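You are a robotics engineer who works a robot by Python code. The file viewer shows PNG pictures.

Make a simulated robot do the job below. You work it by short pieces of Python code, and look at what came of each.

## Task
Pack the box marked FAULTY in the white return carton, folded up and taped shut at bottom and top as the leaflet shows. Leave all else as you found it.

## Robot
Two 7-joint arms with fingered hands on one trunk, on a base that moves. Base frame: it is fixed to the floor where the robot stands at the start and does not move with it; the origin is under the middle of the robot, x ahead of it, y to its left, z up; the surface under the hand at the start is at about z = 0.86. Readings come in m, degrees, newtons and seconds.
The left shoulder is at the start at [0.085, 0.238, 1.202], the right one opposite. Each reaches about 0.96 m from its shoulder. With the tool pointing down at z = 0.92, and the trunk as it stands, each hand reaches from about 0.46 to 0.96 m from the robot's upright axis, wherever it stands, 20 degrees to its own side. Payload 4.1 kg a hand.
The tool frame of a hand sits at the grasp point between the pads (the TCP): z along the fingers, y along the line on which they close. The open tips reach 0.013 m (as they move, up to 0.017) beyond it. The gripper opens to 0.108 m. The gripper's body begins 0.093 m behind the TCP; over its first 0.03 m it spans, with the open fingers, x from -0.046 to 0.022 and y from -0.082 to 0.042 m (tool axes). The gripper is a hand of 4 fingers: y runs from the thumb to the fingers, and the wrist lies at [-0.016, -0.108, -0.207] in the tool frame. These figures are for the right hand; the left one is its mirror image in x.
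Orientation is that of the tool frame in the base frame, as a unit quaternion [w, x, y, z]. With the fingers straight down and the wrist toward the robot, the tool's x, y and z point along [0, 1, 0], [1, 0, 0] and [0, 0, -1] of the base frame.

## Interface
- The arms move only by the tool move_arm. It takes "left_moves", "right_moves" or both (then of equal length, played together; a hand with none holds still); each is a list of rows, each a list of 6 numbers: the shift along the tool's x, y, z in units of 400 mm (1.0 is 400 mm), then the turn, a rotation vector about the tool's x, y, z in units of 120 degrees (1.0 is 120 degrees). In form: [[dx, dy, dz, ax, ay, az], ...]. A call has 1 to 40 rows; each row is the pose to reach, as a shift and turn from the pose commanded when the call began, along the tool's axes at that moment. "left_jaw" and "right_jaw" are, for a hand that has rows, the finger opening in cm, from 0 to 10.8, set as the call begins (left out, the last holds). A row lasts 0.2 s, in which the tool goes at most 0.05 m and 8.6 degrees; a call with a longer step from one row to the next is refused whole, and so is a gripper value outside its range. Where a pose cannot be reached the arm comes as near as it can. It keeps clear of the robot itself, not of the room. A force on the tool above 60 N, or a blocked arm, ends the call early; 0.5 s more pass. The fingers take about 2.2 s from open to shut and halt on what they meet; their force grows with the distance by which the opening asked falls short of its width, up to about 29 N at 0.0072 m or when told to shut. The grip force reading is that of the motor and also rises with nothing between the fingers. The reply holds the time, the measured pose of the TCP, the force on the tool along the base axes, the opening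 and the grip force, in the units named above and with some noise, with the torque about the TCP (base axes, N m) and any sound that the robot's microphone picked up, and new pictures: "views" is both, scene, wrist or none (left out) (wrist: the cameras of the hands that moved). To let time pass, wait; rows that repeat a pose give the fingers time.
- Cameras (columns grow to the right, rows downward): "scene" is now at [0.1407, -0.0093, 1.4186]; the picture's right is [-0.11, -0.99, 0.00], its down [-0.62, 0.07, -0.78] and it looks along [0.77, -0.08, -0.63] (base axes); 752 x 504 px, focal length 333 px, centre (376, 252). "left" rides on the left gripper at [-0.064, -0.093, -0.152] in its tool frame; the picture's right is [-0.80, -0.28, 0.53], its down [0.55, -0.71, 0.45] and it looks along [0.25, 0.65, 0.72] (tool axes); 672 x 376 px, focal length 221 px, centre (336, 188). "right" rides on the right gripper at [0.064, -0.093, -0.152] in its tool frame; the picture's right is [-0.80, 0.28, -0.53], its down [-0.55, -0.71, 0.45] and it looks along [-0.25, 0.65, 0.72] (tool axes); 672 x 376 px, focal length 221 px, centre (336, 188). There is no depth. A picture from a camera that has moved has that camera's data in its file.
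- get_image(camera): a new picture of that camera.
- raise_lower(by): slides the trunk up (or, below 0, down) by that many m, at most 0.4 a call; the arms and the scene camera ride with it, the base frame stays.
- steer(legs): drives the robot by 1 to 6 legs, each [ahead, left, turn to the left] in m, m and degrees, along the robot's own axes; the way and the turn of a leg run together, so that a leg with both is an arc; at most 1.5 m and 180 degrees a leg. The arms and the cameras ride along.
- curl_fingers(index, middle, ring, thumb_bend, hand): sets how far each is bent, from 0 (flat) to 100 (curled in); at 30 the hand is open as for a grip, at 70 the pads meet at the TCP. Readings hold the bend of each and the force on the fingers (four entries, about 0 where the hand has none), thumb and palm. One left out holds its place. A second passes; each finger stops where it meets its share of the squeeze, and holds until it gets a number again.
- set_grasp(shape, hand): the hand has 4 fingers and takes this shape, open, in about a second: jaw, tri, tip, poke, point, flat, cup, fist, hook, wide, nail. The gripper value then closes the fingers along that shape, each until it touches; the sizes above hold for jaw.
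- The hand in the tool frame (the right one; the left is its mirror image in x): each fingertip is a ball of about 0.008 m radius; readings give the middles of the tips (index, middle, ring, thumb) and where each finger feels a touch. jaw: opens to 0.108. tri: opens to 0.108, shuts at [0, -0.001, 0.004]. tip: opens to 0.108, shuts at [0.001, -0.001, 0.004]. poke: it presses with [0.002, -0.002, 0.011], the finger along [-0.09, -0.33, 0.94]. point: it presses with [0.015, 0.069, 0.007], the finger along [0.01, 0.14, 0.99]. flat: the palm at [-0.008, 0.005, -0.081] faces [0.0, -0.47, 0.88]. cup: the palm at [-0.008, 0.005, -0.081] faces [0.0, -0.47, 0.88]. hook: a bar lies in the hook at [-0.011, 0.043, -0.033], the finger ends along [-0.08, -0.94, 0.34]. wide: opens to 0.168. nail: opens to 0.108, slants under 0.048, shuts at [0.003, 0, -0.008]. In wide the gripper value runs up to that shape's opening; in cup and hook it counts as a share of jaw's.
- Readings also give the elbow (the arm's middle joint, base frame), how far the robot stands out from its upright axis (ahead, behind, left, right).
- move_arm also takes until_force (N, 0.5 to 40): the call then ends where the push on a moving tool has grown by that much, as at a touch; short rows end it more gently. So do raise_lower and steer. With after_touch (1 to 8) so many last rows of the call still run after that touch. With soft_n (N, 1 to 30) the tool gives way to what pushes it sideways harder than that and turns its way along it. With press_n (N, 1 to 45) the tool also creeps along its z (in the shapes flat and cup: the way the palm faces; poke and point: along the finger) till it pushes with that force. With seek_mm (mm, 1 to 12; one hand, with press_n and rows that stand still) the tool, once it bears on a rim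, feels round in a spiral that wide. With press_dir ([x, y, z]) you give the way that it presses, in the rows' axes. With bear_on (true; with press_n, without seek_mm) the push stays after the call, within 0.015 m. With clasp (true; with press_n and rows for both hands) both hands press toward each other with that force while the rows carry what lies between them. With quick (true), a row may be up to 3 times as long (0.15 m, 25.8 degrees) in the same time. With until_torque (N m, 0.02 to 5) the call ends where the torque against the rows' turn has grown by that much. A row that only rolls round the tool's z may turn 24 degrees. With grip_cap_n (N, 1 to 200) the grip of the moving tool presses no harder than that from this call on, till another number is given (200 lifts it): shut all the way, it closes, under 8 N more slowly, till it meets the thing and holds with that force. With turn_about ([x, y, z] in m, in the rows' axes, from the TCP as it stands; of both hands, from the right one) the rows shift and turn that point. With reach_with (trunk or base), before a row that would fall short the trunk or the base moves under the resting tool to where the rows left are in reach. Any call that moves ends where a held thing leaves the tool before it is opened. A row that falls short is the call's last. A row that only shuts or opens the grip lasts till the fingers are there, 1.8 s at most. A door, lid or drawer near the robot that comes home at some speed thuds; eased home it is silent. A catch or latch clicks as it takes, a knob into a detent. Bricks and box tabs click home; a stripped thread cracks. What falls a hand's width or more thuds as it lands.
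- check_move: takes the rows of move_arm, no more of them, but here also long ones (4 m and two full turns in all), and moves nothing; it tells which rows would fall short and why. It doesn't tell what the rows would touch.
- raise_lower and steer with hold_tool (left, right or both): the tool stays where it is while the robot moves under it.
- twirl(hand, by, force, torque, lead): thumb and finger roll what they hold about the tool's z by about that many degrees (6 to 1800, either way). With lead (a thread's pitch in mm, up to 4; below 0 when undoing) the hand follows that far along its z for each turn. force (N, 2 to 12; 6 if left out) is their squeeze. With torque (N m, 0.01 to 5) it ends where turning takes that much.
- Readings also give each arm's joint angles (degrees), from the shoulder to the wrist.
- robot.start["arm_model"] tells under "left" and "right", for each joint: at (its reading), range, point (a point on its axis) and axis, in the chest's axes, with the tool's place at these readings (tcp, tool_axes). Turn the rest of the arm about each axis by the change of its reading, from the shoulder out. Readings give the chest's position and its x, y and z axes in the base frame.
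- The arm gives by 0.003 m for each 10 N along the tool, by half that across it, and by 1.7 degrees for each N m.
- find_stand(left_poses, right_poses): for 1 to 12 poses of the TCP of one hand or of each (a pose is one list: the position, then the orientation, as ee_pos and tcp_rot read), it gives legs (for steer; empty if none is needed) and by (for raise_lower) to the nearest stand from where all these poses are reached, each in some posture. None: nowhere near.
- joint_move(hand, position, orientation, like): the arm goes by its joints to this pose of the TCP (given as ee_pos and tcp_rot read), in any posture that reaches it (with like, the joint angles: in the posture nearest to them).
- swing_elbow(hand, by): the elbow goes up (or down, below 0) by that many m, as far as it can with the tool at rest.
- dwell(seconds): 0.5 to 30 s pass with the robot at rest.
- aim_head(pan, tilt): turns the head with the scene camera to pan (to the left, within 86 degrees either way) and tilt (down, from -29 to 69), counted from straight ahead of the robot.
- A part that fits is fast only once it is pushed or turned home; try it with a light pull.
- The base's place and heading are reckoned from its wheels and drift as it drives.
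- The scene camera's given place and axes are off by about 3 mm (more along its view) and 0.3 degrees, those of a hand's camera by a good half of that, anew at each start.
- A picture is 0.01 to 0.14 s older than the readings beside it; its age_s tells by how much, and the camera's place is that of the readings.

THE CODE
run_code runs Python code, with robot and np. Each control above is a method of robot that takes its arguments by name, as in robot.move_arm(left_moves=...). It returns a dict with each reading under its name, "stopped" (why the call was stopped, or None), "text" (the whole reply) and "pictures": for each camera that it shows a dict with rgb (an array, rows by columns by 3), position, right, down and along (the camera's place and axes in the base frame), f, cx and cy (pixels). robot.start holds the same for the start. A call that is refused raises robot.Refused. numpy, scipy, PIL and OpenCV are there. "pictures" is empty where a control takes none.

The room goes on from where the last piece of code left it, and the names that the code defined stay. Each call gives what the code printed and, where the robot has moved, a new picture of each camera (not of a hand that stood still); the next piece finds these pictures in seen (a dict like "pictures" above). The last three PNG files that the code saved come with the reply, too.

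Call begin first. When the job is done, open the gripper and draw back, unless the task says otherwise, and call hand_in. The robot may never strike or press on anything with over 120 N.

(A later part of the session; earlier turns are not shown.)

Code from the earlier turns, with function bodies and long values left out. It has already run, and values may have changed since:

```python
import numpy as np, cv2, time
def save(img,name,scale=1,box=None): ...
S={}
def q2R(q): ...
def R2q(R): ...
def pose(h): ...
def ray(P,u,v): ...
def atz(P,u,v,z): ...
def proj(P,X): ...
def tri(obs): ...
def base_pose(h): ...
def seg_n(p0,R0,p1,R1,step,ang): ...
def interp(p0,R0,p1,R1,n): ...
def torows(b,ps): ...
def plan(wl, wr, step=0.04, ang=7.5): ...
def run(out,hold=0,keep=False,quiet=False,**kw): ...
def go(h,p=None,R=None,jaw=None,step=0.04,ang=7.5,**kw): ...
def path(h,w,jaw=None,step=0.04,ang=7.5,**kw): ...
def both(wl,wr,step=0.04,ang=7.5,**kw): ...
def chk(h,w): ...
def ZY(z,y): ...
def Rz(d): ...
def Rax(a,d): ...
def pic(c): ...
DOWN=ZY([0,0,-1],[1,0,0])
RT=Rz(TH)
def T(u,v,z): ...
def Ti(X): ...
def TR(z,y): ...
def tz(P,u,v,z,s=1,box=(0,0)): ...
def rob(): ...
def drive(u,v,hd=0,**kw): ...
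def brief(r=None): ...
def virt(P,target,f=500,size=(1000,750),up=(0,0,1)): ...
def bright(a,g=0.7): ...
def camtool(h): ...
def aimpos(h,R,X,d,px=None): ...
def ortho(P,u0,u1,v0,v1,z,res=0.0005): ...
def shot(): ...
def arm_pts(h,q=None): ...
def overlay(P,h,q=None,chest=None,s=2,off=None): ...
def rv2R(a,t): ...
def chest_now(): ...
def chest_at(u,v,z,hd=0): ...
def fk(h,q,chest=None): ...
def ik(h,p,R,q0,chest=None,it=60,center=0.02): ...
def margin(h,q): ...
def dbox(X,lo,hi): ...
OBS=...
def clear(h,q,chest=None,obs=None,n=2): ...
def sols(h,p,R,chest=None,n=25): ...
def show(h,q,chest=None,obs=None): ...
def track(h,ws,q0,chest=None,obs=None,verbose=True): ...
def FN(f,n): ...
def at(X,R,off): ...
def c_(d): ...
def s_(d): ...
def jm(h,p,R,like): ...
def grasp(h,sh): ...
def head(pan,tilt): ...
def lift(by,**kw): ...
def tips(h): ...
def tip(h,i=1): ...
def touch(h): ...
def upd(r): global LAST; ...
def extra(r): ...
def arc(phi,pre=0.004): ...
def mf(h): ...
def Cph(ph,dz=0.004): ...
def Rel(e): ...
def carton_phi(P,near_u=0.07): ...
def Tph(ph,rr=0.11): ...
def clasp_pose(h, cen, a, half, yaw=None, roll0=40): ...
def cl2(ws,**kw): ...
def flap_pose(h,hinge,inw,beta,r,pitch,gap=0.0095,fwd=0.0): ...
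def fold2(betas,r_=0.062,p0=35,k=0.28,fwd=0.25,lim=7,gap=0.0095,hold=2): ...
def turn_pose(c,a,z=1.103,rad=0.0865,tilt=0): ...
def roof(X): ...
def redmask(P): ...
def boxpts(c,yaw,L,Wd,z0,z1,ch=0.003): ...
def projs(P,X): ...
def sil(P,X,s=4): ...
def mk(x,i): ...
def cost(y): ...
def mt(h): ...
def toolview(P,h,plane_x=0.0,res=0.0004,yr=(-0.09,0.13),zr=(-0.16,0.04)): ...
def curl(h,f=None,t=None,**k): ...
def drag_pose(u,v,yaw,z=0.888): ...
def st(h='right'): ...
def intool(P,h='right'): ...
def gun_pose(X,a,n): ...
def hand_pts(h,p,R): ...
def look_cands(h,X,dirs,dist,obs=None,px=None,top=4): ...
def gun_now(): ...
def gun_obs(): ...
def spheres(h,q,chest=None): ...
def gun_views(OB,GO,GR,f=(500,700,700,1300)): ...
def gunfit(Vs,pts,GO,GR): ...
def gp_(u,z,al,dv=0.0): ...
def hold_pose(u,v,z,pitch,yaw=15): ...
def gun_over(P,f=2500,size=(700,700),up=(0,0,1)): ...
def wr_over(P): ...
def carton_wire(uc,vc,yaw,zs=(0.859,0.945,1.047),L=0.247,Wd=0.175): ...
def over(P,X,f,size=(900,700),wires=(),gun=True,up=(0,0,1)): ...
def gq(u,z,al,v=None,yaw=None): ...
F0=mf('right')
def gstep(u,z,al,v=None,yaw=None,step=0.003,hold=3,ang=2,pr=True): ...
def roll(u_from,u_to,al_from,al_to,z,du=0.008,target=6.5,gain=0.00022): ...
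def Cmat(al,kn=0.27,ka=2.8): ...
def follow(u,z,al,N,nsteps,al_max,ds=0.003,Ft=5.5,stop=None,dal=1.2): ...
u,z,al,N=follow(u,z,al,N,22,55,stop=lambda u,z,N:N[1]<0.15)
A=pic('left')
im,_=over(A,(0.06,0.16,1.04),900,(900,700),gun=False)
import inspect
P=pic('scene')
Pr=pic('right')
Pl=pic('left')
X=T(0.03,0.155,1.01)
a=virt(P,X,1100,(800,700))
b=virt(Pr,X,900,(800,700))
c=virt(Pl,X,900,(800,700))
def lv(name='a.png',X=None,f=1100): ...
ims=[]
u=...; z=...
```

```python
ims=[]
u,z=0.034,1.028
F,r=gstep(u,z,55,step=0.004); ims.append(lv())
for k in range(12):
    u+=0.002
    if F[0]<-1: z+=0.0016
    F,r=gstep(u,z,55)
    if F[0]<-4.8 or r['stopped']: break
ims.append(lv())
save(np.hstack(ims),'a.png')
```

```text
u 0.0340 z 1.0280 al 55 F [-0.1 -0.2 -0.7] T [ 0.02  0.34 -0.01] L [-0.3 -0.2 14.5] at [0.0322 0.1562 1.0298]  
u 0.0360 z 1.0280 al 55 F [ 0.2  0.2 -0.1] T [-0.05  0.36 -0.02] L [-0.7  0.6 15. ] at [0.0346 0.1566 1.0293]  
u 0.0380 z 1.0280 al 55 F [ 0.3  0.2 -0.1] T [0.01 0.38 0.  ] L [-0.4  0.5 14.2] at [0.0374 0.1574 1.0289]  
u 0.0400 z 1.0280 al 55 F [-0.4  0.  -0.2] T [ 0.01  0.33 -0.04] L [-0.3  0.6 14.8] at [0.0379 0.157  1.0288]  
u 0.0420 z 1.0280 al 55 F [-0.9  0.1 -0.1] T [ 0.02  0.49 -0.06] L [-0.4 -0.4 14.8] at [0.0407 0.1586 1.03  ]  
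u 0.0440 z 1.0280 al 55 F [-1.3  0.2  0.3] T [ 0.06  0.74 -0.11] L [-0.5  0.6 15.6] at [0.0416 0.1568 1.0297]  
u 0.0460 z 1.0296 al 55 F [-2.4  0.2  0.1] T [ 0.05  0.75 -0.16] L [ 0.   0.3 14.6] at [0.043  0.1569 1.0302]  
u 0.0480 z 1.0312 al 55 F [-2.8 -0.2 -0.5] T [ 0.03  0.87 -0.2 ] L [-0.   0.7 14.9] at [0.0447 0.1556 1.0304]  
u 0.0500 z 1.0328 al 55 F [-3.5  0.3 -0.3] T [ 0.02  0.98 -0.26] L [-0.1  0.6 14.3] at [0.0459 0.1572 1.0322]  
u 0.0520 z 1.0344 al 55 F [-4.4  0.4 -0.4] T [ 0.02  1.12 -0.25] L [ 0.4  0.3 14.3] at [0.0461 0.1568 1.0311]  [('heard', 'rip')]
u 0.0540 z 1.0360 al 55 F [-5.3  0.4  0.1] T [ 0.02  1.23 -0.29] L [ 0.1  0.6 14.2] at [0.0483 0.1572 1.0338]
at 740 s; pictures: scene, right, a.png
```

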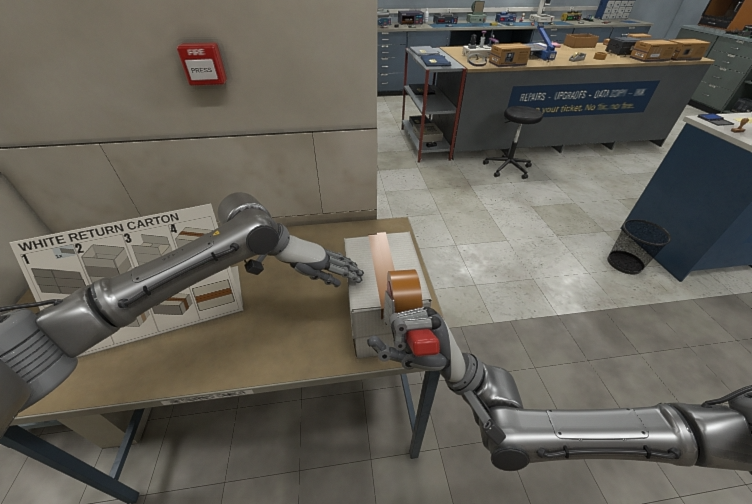

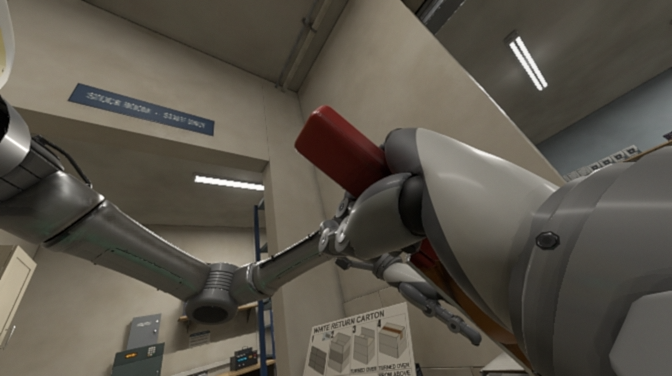

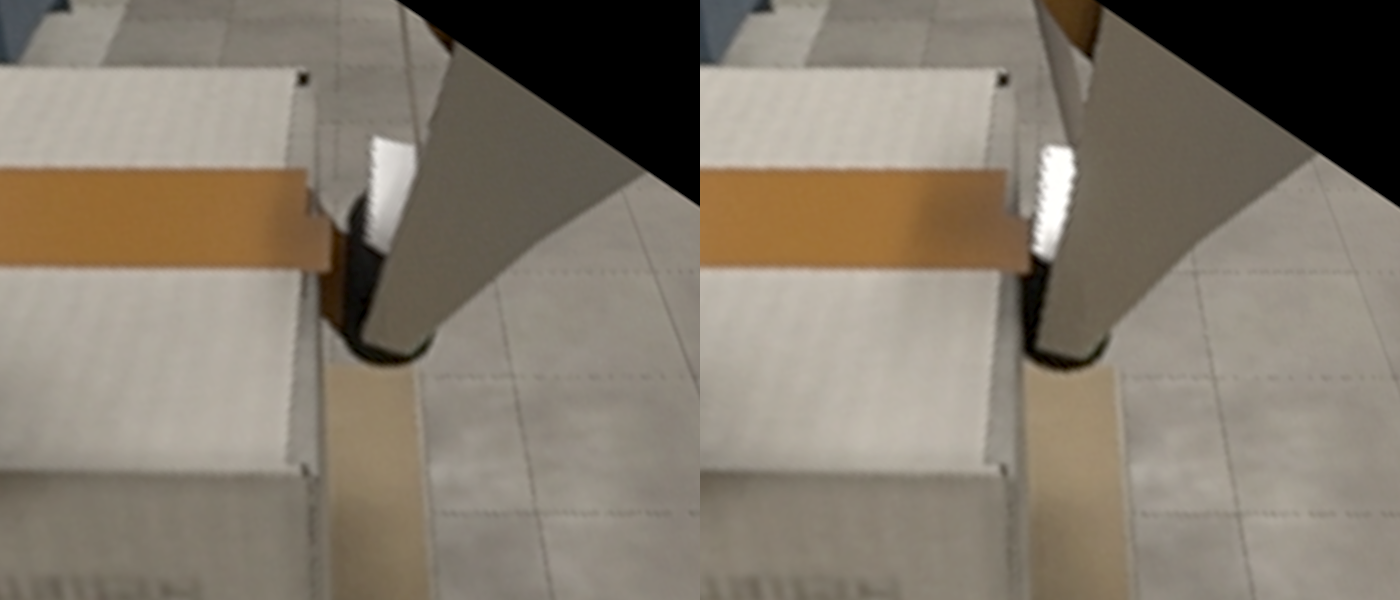

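```python
ims=[]
for k in range(8):
    z-=0.0038
    u+=np.clip((5.5+F[0])*0.0008,-0.0015,0.0015)
    F,r=gstep(u,z,55)
    if r['stopped'] or np.linalg.norm(F)>10 or F[0]>-2: break
ims.append(lv())
P=pic('scene'); ims.append(bright(virt(P,T(0.05,0.155,1.01),1500,(700,600))['rgb']))
save(np.hstack(ims),'a.png')
im,V=gun_over(pic('left'),f=900); save(im,'b.png')
```

```text
u 0.0542 z 1.0322 al 55 F [-5.9 -0.1  0.6] T [-0.02  1.24 -0.36] L [ 0.2  0.4 14.6] at [0.0487 0.1546 1.03  ]  
u 0.0539 z 1.0284 al 55 F [-5.9 -0.2  0.4] T [ 0.01  1.2  -0.42] L [ 0.3 -0.  14.9] at [0.0483 0.1553 1.0257]  
u 0.0535 z 1.0246 al 55 F [-5.3 -0.3  0.6] T [-0.05  1.19 -0.37] L [ 0.5  0.4 14.6] at [0.0477 0.1551 1.0234]  
u 0.0537 z 1.0208 al 55 F [-5.5 -0.3  0.6] T [-0.06  1.17 -0.38] L [ 0.1  0.5 14.6] at [0.0483 0.1557 1.0191]  [('heard', 'rip')]
u 0.0537 z 1.0170 al 55 F [-4.9 -0.   0.3] T [-0.02  1.15 -0.34] L [ 0.1 -0.1 14.5] at [0.0478 0.1562 1.0159]  
u 0.0542 z 1.0132 al 55 F [-5.7 -0.1  0.4] T [-0.06  1.22 -0.36] L [ 0.4  0.2 14.4] at [0.0496 0.1567 1.0117]  
u 0.0540 z 1.0094 al 55 F [-5.2 -0.2  0.1] T [-0.05  1.12 -0.33] L [ 0.1 -0.  13.8] at [0.0487 0.1567 1.0063]  
u 0.0542 z 1.0056 al 55 F [-5.7 -0.4  0.7] T [-0.03  1.18 -0.37] L [ 0.4  0.  14.4] at [0.0489 0.1566 1.0047]
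at 749 s; pictures: scene, right, a.png, b.png
```

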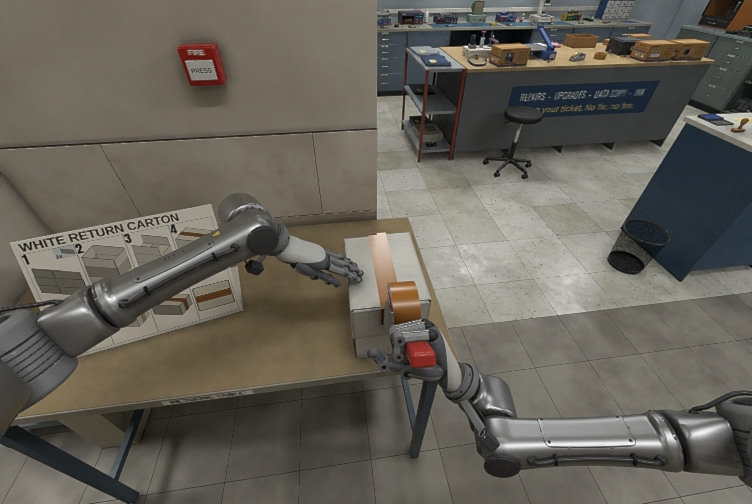

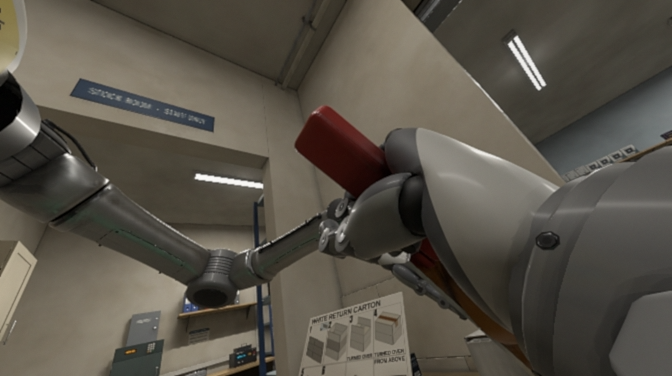

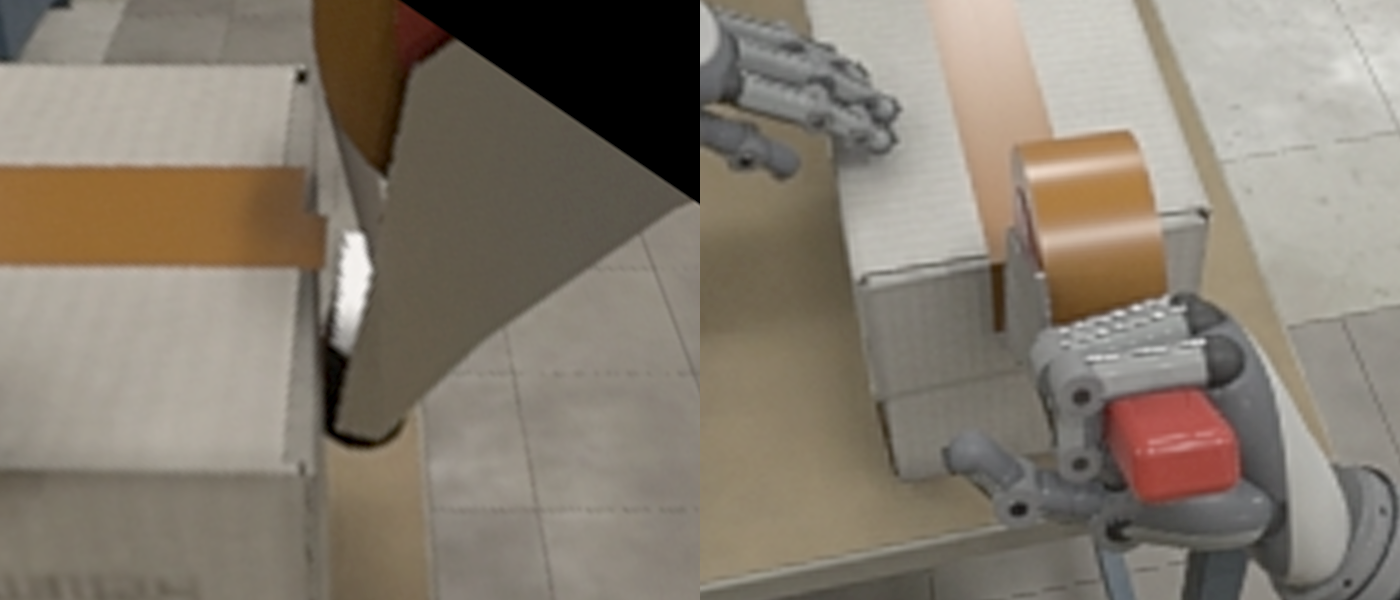

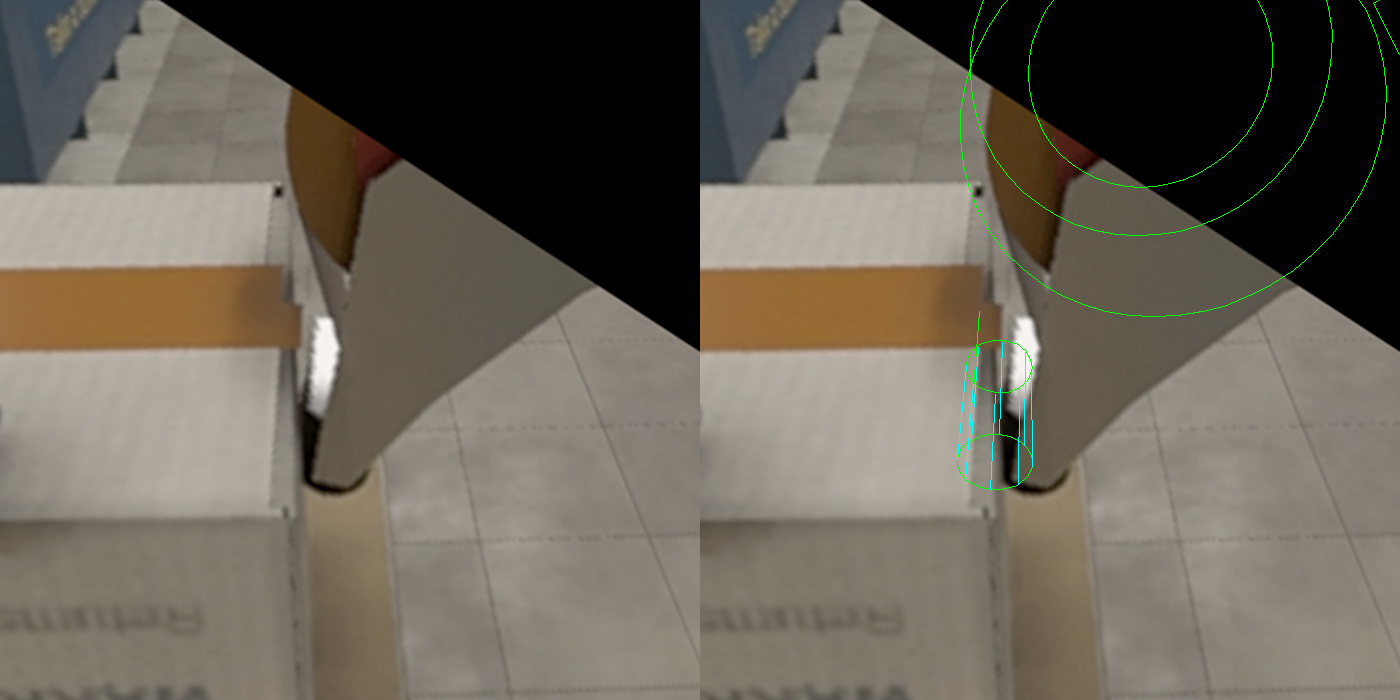

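```python
ims=[]
for k in range(9):
    al-=2
    u+=0.0006+np.clip((5.5+F[0])*0.001,-0.002,0.002)
    F,r=gstep(u,z,al,ang=1.0)
    if k%4==0: ims.append(lv())
    if r['stopped'] or np.linalg.norm(F)>10 or r.get('heard'): break
ims.append(lv())
save(np.hstack(ims[-3:]),'a.png'); print(r['text'])
```

```text
u 0.0547 z 1.0056 al 53 F [-5.2 -0.1  0.4] T [-0.07  1.2  -0.36] L [ 0.3  0.7 14.7] at [0.0498 0.1565 1.0052]  
u 0.0555 z 1.0056 al 51 F [-4.4 -0.  -0. ] T [-0.04  1.22 -0.35] L [ 0.8  0.4 14.4] at [0.0508 0.1577 1.0027]  
u 0.0572 z 1.0056 al 49 F [-4.1  0.2  0.2] T [-0.03  1.08 -0.3 ] L [ 0.1  0.2 14.6] at [0.0509 0.1579 1.0025]  
u 0.0592 z 1.0056 al 47 F [-6.8  0.5  1.1] T [ 0.08  1.26 -0.27] L [ 0.6  0.2 14. ] at [0.0521 0.157  1.0031]  [('heard', 'snap')]
time: 754.7
left_ee_pos: [0.686, -0.0316, 1.0425]
left_tcp_rot: [-0.042, 0.992, -0.115, 0.01]
left_force: [0.8, -0.2, 13.8]
left_mean force: [0.58, -0.08, 14.05]
left_ft_torque: [-1.65, 0.25, 0.05]
left_opening: 0.1038
left_grip_force: 0.0
left_shape: flat
left_bend: [0.0, 0.0, 0.0, 30.0]
left_finger forces: [0.0, 14.2, 0.1, 0.1, 0.1, 0.0]
left_fingertips: [[-0.0125, 0.1036, -0.0256], [0.0121, 0.1149, -0.0216], [0.0352, 0.1068, -0.0264], [-0.0134, 0.0542, -0.0298]]
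left_touch: [-, [0.0117, 0.1152, -0.0155], -, -]
left_joint angles: [54.3, 37.5, -53.8, 97.3, 75.3, -66.8, -19.3]
left_elbow: [0.6005, 0.3756, 1.2382]
right_ee_pos: [0.45, -0.0439, 1.1828]
right_tcp_rot: [-0.077, 0.37, 0.559, 0.738]
right_force: [-6.4, 2.7, -3.1]
right_mean force: [-6.16, 3.04, -2.88]
right_ft_torque: [0.84, 1.09, -0.26]
right_opening: 0.0371
right_grip_force: 67.0
right_shape: fingers
right_bend: [95.0, 100.0, 97.0, 76.0]
right_finger forces: [51.0, 37.0, 25.1, 0.0, 0.0, 21.1]
right_fingertips: [[0.0055, -0.0106, -0.0532], [-0.0114, -0.0103, -0.0606], [-0.0257, -0.0154, -0.0623], [0.0034, -0.001, -0.0025]]
right_touch: [[0.0125, 0.0227, -0.0606], [-0.0124, -0.0044, -0.0488], [-0.03, 0.0144, -0.0482], -]
right_joint angles: [23.2, 55.5, -72.1, 128.2, 58.7, 46.5, 23.5]
right_elbow: [0.0552, -0.3982, 1.1782]
right joints allow a turn about the tool's z of: [70.0, -360.0]
trunk travel left (down, up): [-0.895, 0.045]
robot x, y, heading: [0.0785, 0.1736, -23.9]
stands out: [0.705, 0.289, 0.477, 0.599]
chest position: [0.075, 0.1702, 1.388]
chest axes: [[0.9147, -0.4041, -0.0013], [0.4041, 0.9147, 0.0004], [0.0011, -0.0009, 1.0]]
head pan, tilt: [-7.9, 41.9]
heard: snap
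at 755 s; pictures: scene, right, a.png
```

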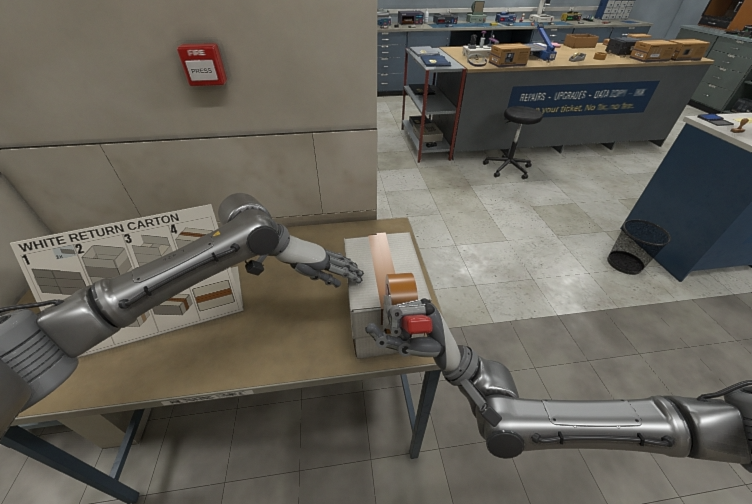

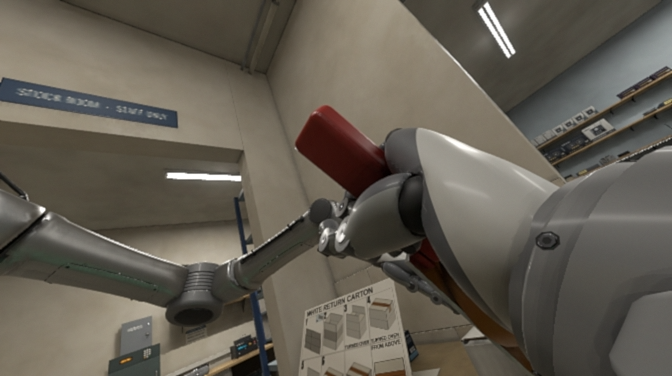

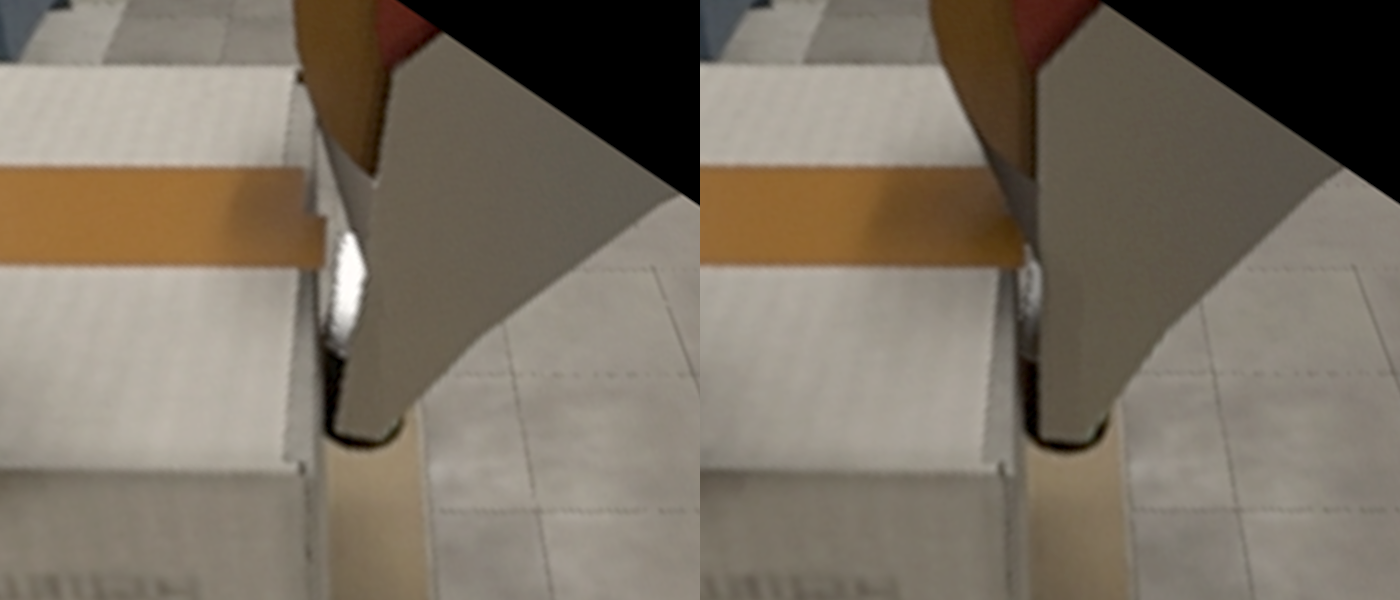

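```python
F,r=gstep(0.03,1.0,47,step=0.006)
F,r=gstep(-0.01,1.0,50,step=0.008)
ims=[lv()]
F,r=gstep(-0.06,1.01,55,step=0.01)
P=pic('scene'); ims.append(bright(virt(P,T(0.05,0.155,1.01),1500,(700,600))['rgb']))
save(np.hstack(ims),'a.png')
```

```text
u 0.0300 z 1.0000 al 47 F [0.1 0.  0.1] T [ 0.02  0.36 -0.01] L [ 0.4  0.2 14.7] at [0.0301 0.1583 1.0028]  
u -0.0100 z 1.0000 al 50 F [ 0.  -0.1 -0.4] T [ 0.05  0.32 -0.01] L [ 0.2 -0.1 14.2] at [-0.01    0.1578  1.0031]  
u -0.0600 z 1.0100 al 55 F [-0.1 -0.2 -0.2] T [0.03 0.33 0.01] L [ 0.  -0.5 14.6] at [-0.0603  0.1576  1.0124]
at 761 s; pictures: scene, right, a.png
```

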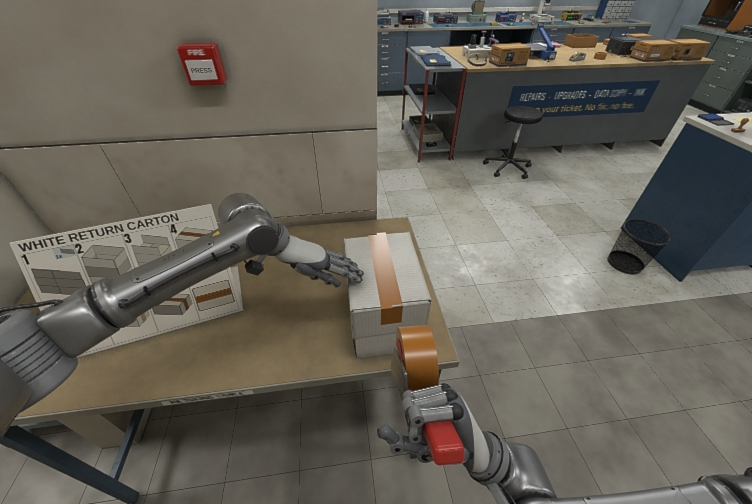

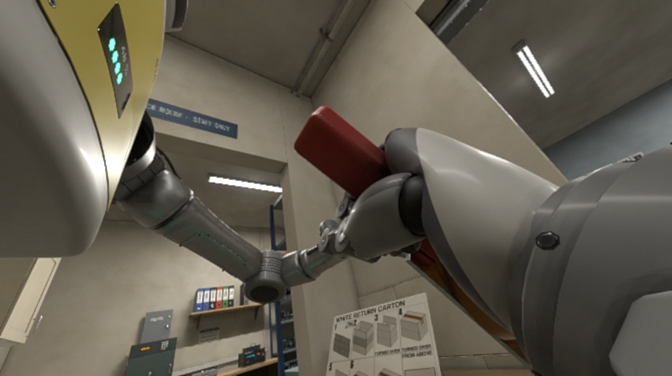

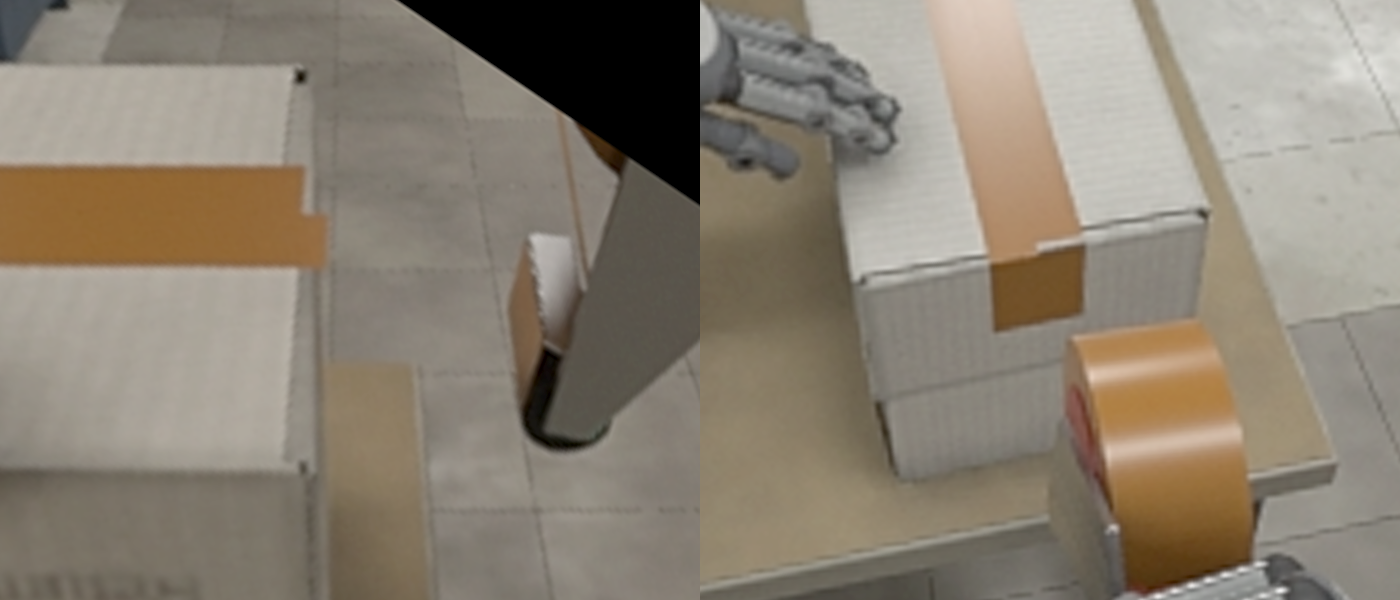

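```python
r=go('left',*hold_pose(0.15,0.218,1.065,36,10),step=0.006,hold=2,keep=True,quiet=True); print(mf('left'))
r=go('left',*hold_pose(0.10,0.30,1.16,36,10),step=0.02,hold=2,keep=True,quiet=True); print(mf('left'),S['left_joint angles'])
P=pic('scene'); save(bright(virt(P,T(0.15,0.155,1.0),1300,(900,800))['rgb']),'a.png'); save(pic('left'),'b.png',1.5)
print(OBS)
```

```text
[0.09 0.09 0.19]
[-0.49  0.39  0.08] [56.7, 53.7, -46.1, 114.7, 87.0, -75.9, -13.3]
{'table': <function <lambda> at 0x7f3501bace00>, 'wall': <function <lambda> at 0x7f3501bacd60>, 'lwall': <function <lambda> at 0x7f3501baccc0>, 'alarm': <function <lambda> at 0x7f3517503c40>, 'leaflet': <function <lambda> at 0x7f3501bacb80>}
at 765 s; pictures: scene, left, a.png, b.png
```

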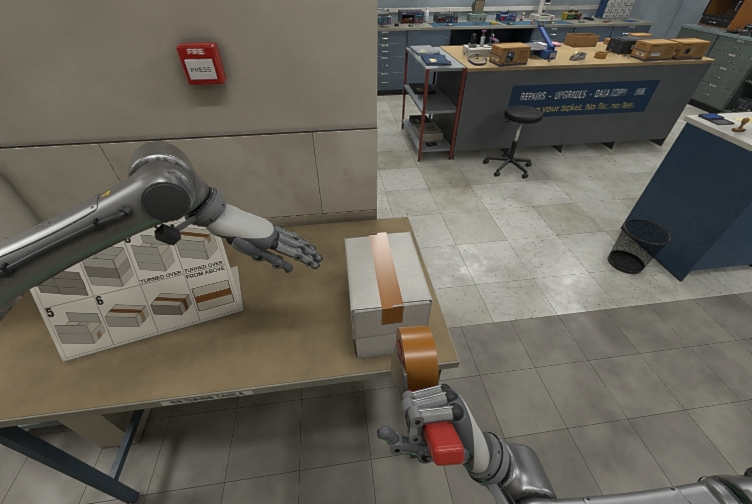

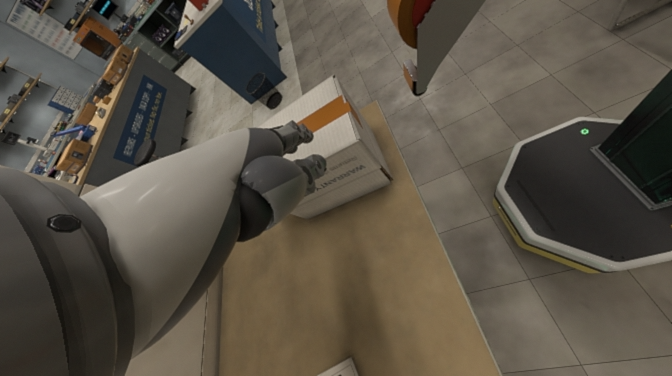

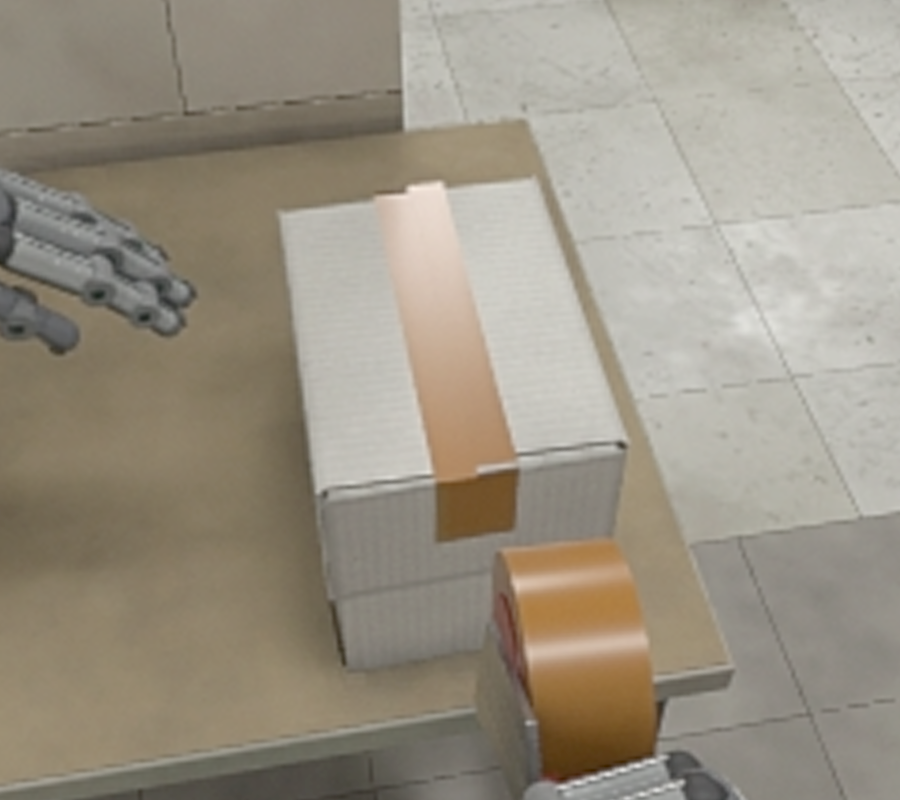

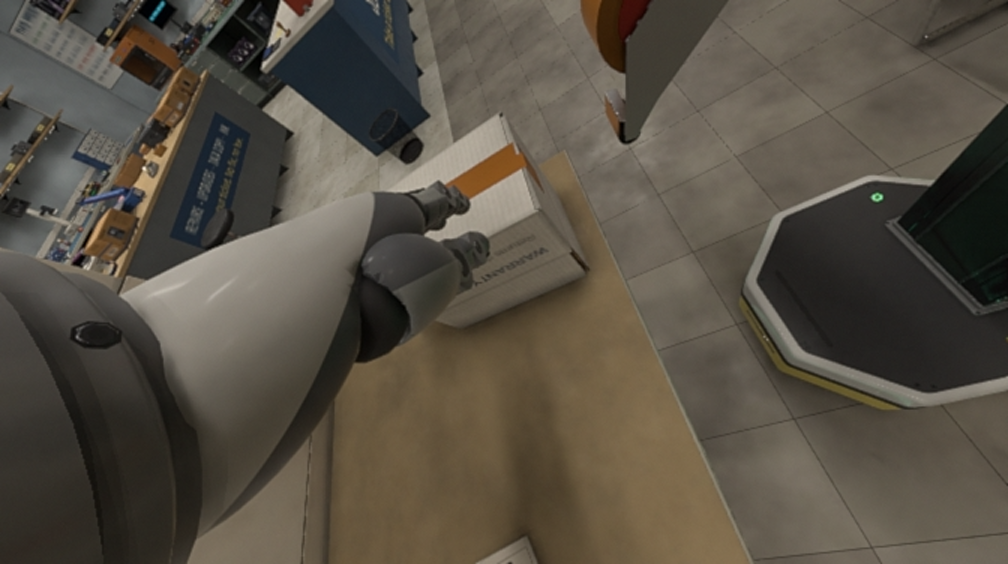

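```python
Rpl=RT@DOWN
print(Ti(pose('left')[0]), RT.T@pose('left')[1])
qL=track('left',[(T(0.0,0.45,1.17),pose('left')[1]),(T(-0.04,0.52,1.12),RT@TR([0.4,-0.3,-0.86],[0.9,0,0.4]) if False else TR([0.4,-0.3,-0.86],[0.9,0,0.4]))],S['left_joint angles'])
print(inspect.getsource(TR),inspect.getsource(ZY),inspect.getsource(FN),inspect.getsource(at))
ch=chest_at(-0.55,0.60,1.387)
p0,R0=pose('right')
def glay(u,v,z,yaw=1.8,pitch=0,rollx=0):
    Q=Rz(yaw)@Rax([0,1,0],pitch)@Rax([1,0,0],rollx); return gun_pose([u,v,z],Q@[1,0,0],Q@[0,1,0])
for z_ in (1.0,0.886): print(Ti(glay(0.187,0.425,z_)[0]), (RT.T@glay(0.187,0.425,z_)[1]).round(2))
q=track('right',[gun_pose([0.05,0.45,1.05],[0.95,0,-0.3],[0.2,0.5,0.8]),glay(0.187,0.425,1.0),glay(0.187,0.425,0.886)],S['right_joint angles'],ch)
for q_ in sols('right',*glay(0.187,0.425,0.886),ch): show('right',q_,ch)
```

```text
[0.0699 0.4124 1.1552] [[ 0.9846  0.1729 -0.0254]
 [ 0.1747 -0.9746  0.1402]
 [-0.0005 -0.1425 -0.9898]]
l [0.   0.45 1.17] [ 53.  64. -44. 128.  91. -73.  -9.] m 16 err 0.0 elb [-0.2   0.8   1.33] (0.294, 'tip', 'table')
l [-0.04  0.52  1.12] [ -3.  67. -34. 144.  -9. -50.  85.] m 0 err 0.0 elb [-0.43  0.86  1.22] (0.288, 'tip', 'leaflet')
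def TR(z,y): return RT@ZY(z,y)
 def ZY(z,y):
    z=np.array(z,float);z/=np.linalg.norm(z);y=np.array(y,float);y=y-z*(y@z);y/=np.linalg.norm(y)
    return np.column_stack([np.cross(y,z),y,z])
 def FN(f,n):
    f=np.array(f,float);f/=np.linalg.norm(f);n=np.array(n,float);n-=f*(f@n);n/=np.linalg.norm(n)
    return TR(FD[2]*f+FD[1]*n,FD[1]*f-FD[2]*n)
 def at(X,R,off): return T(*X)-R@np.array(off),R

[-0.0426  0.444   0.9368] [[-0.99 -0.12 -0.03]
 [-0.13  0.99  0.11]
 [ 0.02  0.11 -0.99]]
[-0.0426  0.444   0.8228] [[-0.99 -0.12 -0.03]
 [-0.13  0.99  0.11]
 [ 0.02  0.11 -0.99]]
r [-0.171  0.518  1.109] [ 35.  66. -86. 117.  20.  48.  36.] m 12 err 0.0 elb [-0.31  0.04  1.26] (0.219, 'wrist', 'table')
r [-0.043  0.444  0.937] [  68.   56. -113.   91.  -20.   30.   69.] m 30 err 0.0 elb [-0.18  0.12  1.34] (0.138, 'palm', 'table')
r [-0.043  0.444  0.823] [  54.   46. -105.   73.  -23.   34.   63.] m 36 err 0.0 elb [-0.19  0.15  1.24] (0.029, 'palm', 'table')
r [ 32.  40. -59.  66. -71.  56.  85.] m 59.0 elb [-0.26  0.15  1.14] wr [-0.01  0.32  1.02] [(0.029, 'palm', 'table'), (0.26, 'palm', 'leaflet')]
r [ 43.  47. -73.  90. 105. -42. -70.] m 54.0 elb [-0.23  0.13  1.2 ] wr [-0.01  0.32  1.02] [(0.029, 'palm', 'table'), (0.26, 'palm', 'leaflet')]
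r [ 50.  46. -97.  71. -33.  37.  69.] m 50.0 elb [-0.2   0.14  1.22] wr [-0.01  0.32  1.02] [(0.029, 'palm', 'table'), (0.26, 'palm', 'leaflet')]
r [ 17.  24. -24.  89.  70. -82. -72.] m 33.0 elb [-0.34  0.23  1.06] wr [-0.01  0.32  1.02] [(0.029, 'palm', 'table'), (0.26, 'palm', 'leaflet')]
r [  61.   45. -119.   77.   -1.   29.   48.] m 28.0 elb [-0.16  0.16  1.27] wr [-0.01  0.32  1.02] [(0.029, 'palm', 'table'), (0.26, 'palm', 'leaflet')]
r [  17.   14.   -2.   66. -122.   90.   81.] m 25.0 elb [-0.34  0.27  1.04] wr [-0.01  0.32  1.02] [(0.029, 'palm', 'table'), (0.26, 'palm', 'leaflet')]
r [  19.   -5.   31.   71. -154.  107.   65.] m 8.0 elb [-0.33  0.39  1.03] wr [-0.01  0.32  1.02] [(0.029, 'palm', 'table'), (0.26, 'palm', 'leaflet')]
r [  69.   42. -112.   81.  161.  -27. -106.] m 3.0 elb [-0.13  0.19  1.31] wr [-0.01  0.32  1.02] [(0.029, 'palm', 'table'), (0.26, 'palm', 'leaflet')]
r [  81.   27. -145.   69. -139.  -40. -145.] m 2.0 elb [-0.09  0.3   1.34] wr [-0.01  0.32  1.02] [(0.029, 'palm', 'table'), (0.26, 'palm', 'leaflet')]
at 765 s; pictures: none, as the robot has not moved
```

```python
r=go('left',T(-0.01,0.46,1.17),None,step=0.03)
F,r=gstep(-0.06,1.04,60,step=0.02)
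r=drive(-0.55,0.60,0)
r=path('right',[gun_pose([0.05,0.45,1.05],[0.95,0,-0.3],[0.2,0.5,0.8]),glay(0.187,0.425,0.98)],step=0.02,ang=4,hold=3,keep=True)
print(S['right_joint angles'],S['right_finger forces'],mf('right'),mt('right'))
P=head(-15,52)
save(ortho(P,-0.2,0.4,0.0,0.75,0.859,0.0007),'a.png')
im,V=gun_over(P,f=900,size=(800,800),up=RT@[1,0,0]); save(im,'b.png')
```

```text
l p [-0.0103  0.459   1.1702] z [-0.02  0.14 -0.99] y [ 0.17 -0.97 -0.14] F [-1.5  0.5  0.1] T [-0.01  0.01  0.03] op 0.1038 g 0.1 ff [0.1, 0.0, 0.0, 0.0, 0.0, 0.0]
r p [-0.23    0.2271  1.1649] z [0.06 0.99 0.11] y [ 0.5  -0.12  0.86] F [-1.5  0.4 -3.8] T [0.3  0.41 0.  ] op 0.0372 g 58.9 ff [41.2, 32.3, 25.6, 0.0, 0.0, 19.2]
  touch r [[-0.232, 0.168, 1.184], [-0.224, 0.178, 1.15], [-0.198, 0.177, 1.158], None]
u -0.0600 z 1.0400 al 60 F [-0.2 -0.   0. ] T [ 0.01  0.35 -0.03] L [ 0.2 -0.1 -0. ] at [-0.0623  0.1604  1.0416]  
robot (array([-0.5508,  0.5913]), 0.3000000000000007) None
l p [-0.0444  0.7843  1.1687] z [-0.03  0.14 -0.99] y [ 0.18 -0.97 -0.14] F [0.2 0.1 0.4] T [ 0.02  0.02 -0.01] op 0.1038 g 0.0 ff [0.0, 0.0, 0.1, 0.0, 0.1, 0.1]
r p [-0.0427  0.4442  0.9168] z [-0.03  0.11 -0.99] y [-0.12  0.99  0.12] F [ 0.2  0.7 -4.8] T [-0.09  0.44  0.04] op 0.0376 g 56.2 ff [36.1, 30.8, 28.6, 0.0, 0.0, 16.2]
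  + left_mean force : [-0.02, 0.0, -0.03]
  + right_mean force : [0.04, -0.14, -4.34]
  touch r [[-0.054, 0.458, 0.978], [-0.028, 0.435, 0.965], [-0.012, 0.459, 0.965], None]
[72.0, 53.3, -122.0, 92.9, -4.3, 24.6, 55.5] [36.1, 30.8, 28.6, 0.0, 0.0, 16.2] [ 0.09 -0.11 -4.34] [-0.091  0.44   0.04 ]
at 779 s; pictures: scene, right, left, a.png, b.png
```

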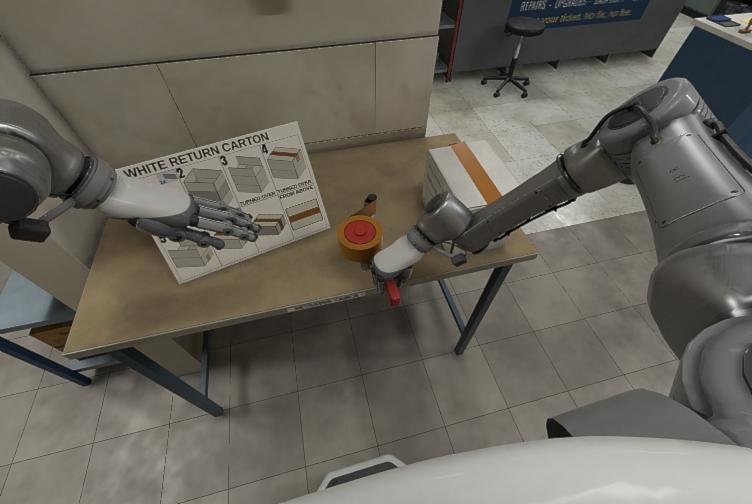

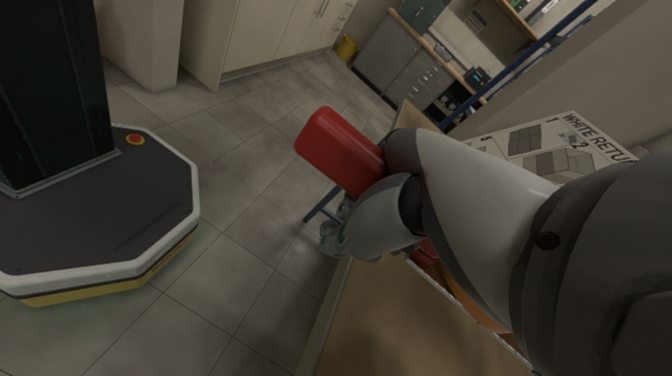

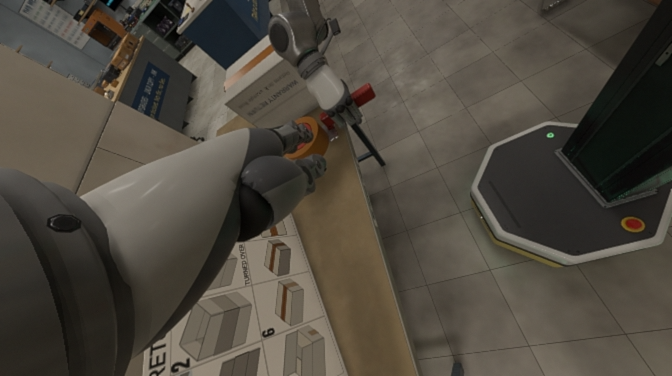

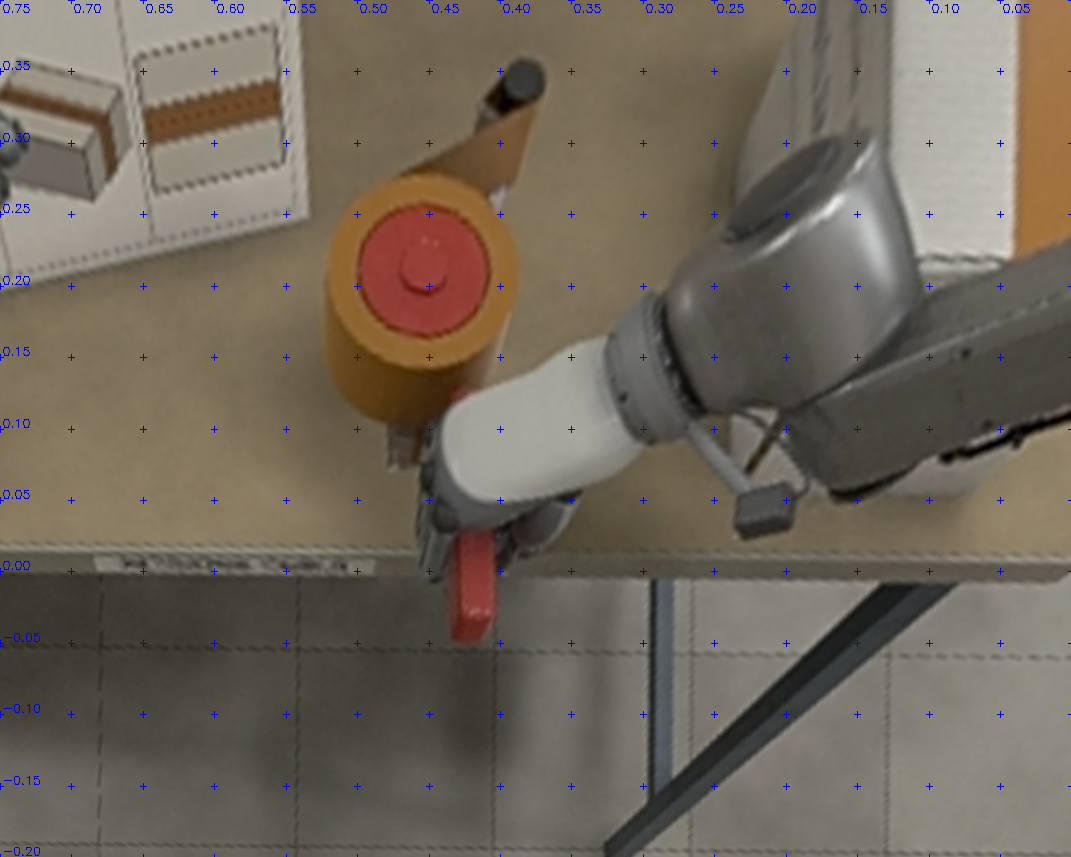

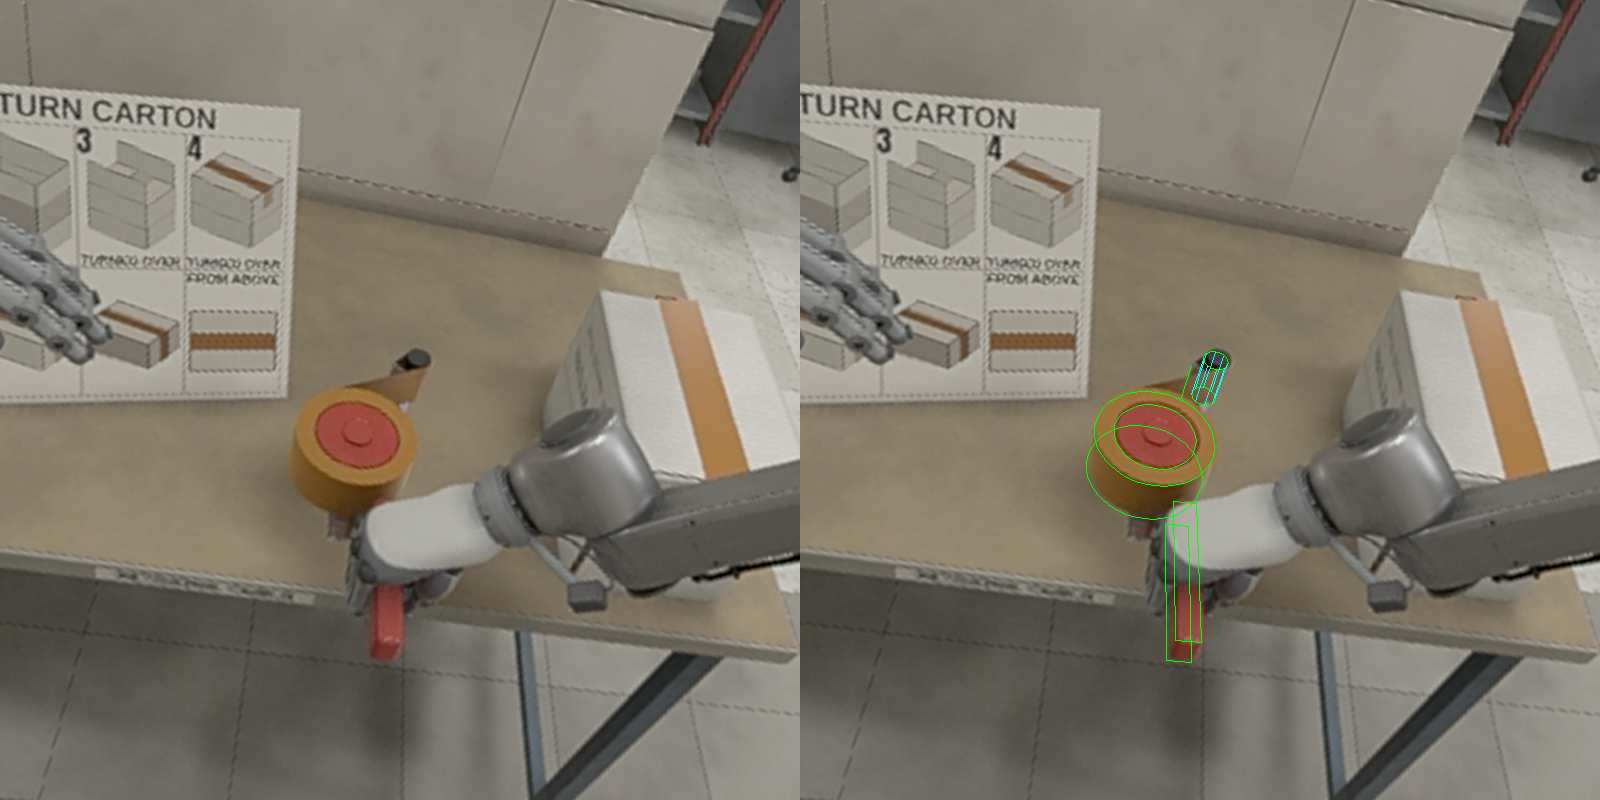

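```python
Fb=mf('right').copy(); Tb=mt('right').copy()
r=go('right',*glay(0.189,0.425,0.905),step=0.01,hold=3,keep=True,quiet=True); print(mf('right'),mt('right'))
z=0.905
for k in range(20):
    z-=0.002
    r=go('right',*glay(0.189,0.425,z),step=0.003,hold=3,keep=True,quiet=True)
    print(round(z,4),(mf('right')-Fb).round(1),mt('right').round(2),gun_now()[0].round(4),r['stopped'] or '',r.get('heard') or '')
    if mf('right')[2]-Fb[2]>3.3 or mt('right')[1]<-0.1 or r['stopped']: break
P=pic('scene'); im,V=gun_over(P,f=1200,size=(800,800),up=RT@[1,0,0]); save(im,'b.png')
im,V=gun_over(pic('left'),f=1000,size=(800,600)); save(im,'a.png')
```

```text
[ 0.15 -0.21 -4.49] [-0.114  0.441 -0.01 ]
0.903 [ 0.6  0.6 -0.5] [-0.1   0.48  0.  ] [0.1902 0.4263 0.9041]  
0.901 [ 0.3  0.3 -0.4] [-0.1   0.45  0.03] [0.1885 0.4264 0.9019]  
0.899 [ 0.6  0.  -0.8] [-0.1   0.47  0.04] [0.1896 0.4257 0.9006]  
0.897 [ 0.3  0.1 -0.1] [-0.13  0.46  0.03] [0.1884 0.4242 0.8978]  
0.895 [-0.   0.5 -0.2] [-0.08  0.48  0.02] [0.19   0.4254 0.895 ]  
0.893 [ 0.5  0.2 -0.7] [-0.11  0.42 -0.03] [0.1872 0.4257 0.8941]  
0.891 [ 0.5  0.5 -0.2] [-0.15  0.47  0.  ] [0.1898 0.4251 0.8907]  
0.889 [ 0.4  0.1 -0.1] [-0.12  0.47 -0.04] [0.1895 0.4252 0.8887]  
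0.887 [0.4 0.2 0. ] [-0.08  0.37  0.02] [0.1901 0.4257 0.888 ]  
0.885 [0.8 0.2 2.5] [-0.1   0.28  0.02] [0.19   0.4257 0.8882]  
0.883 [0.4 0.7 6.6] [-0.15  0.1  -0.01] [0.1887 0.4261 0.8892]
at 791 s; pictures: scene, right, b.png, a.png
```

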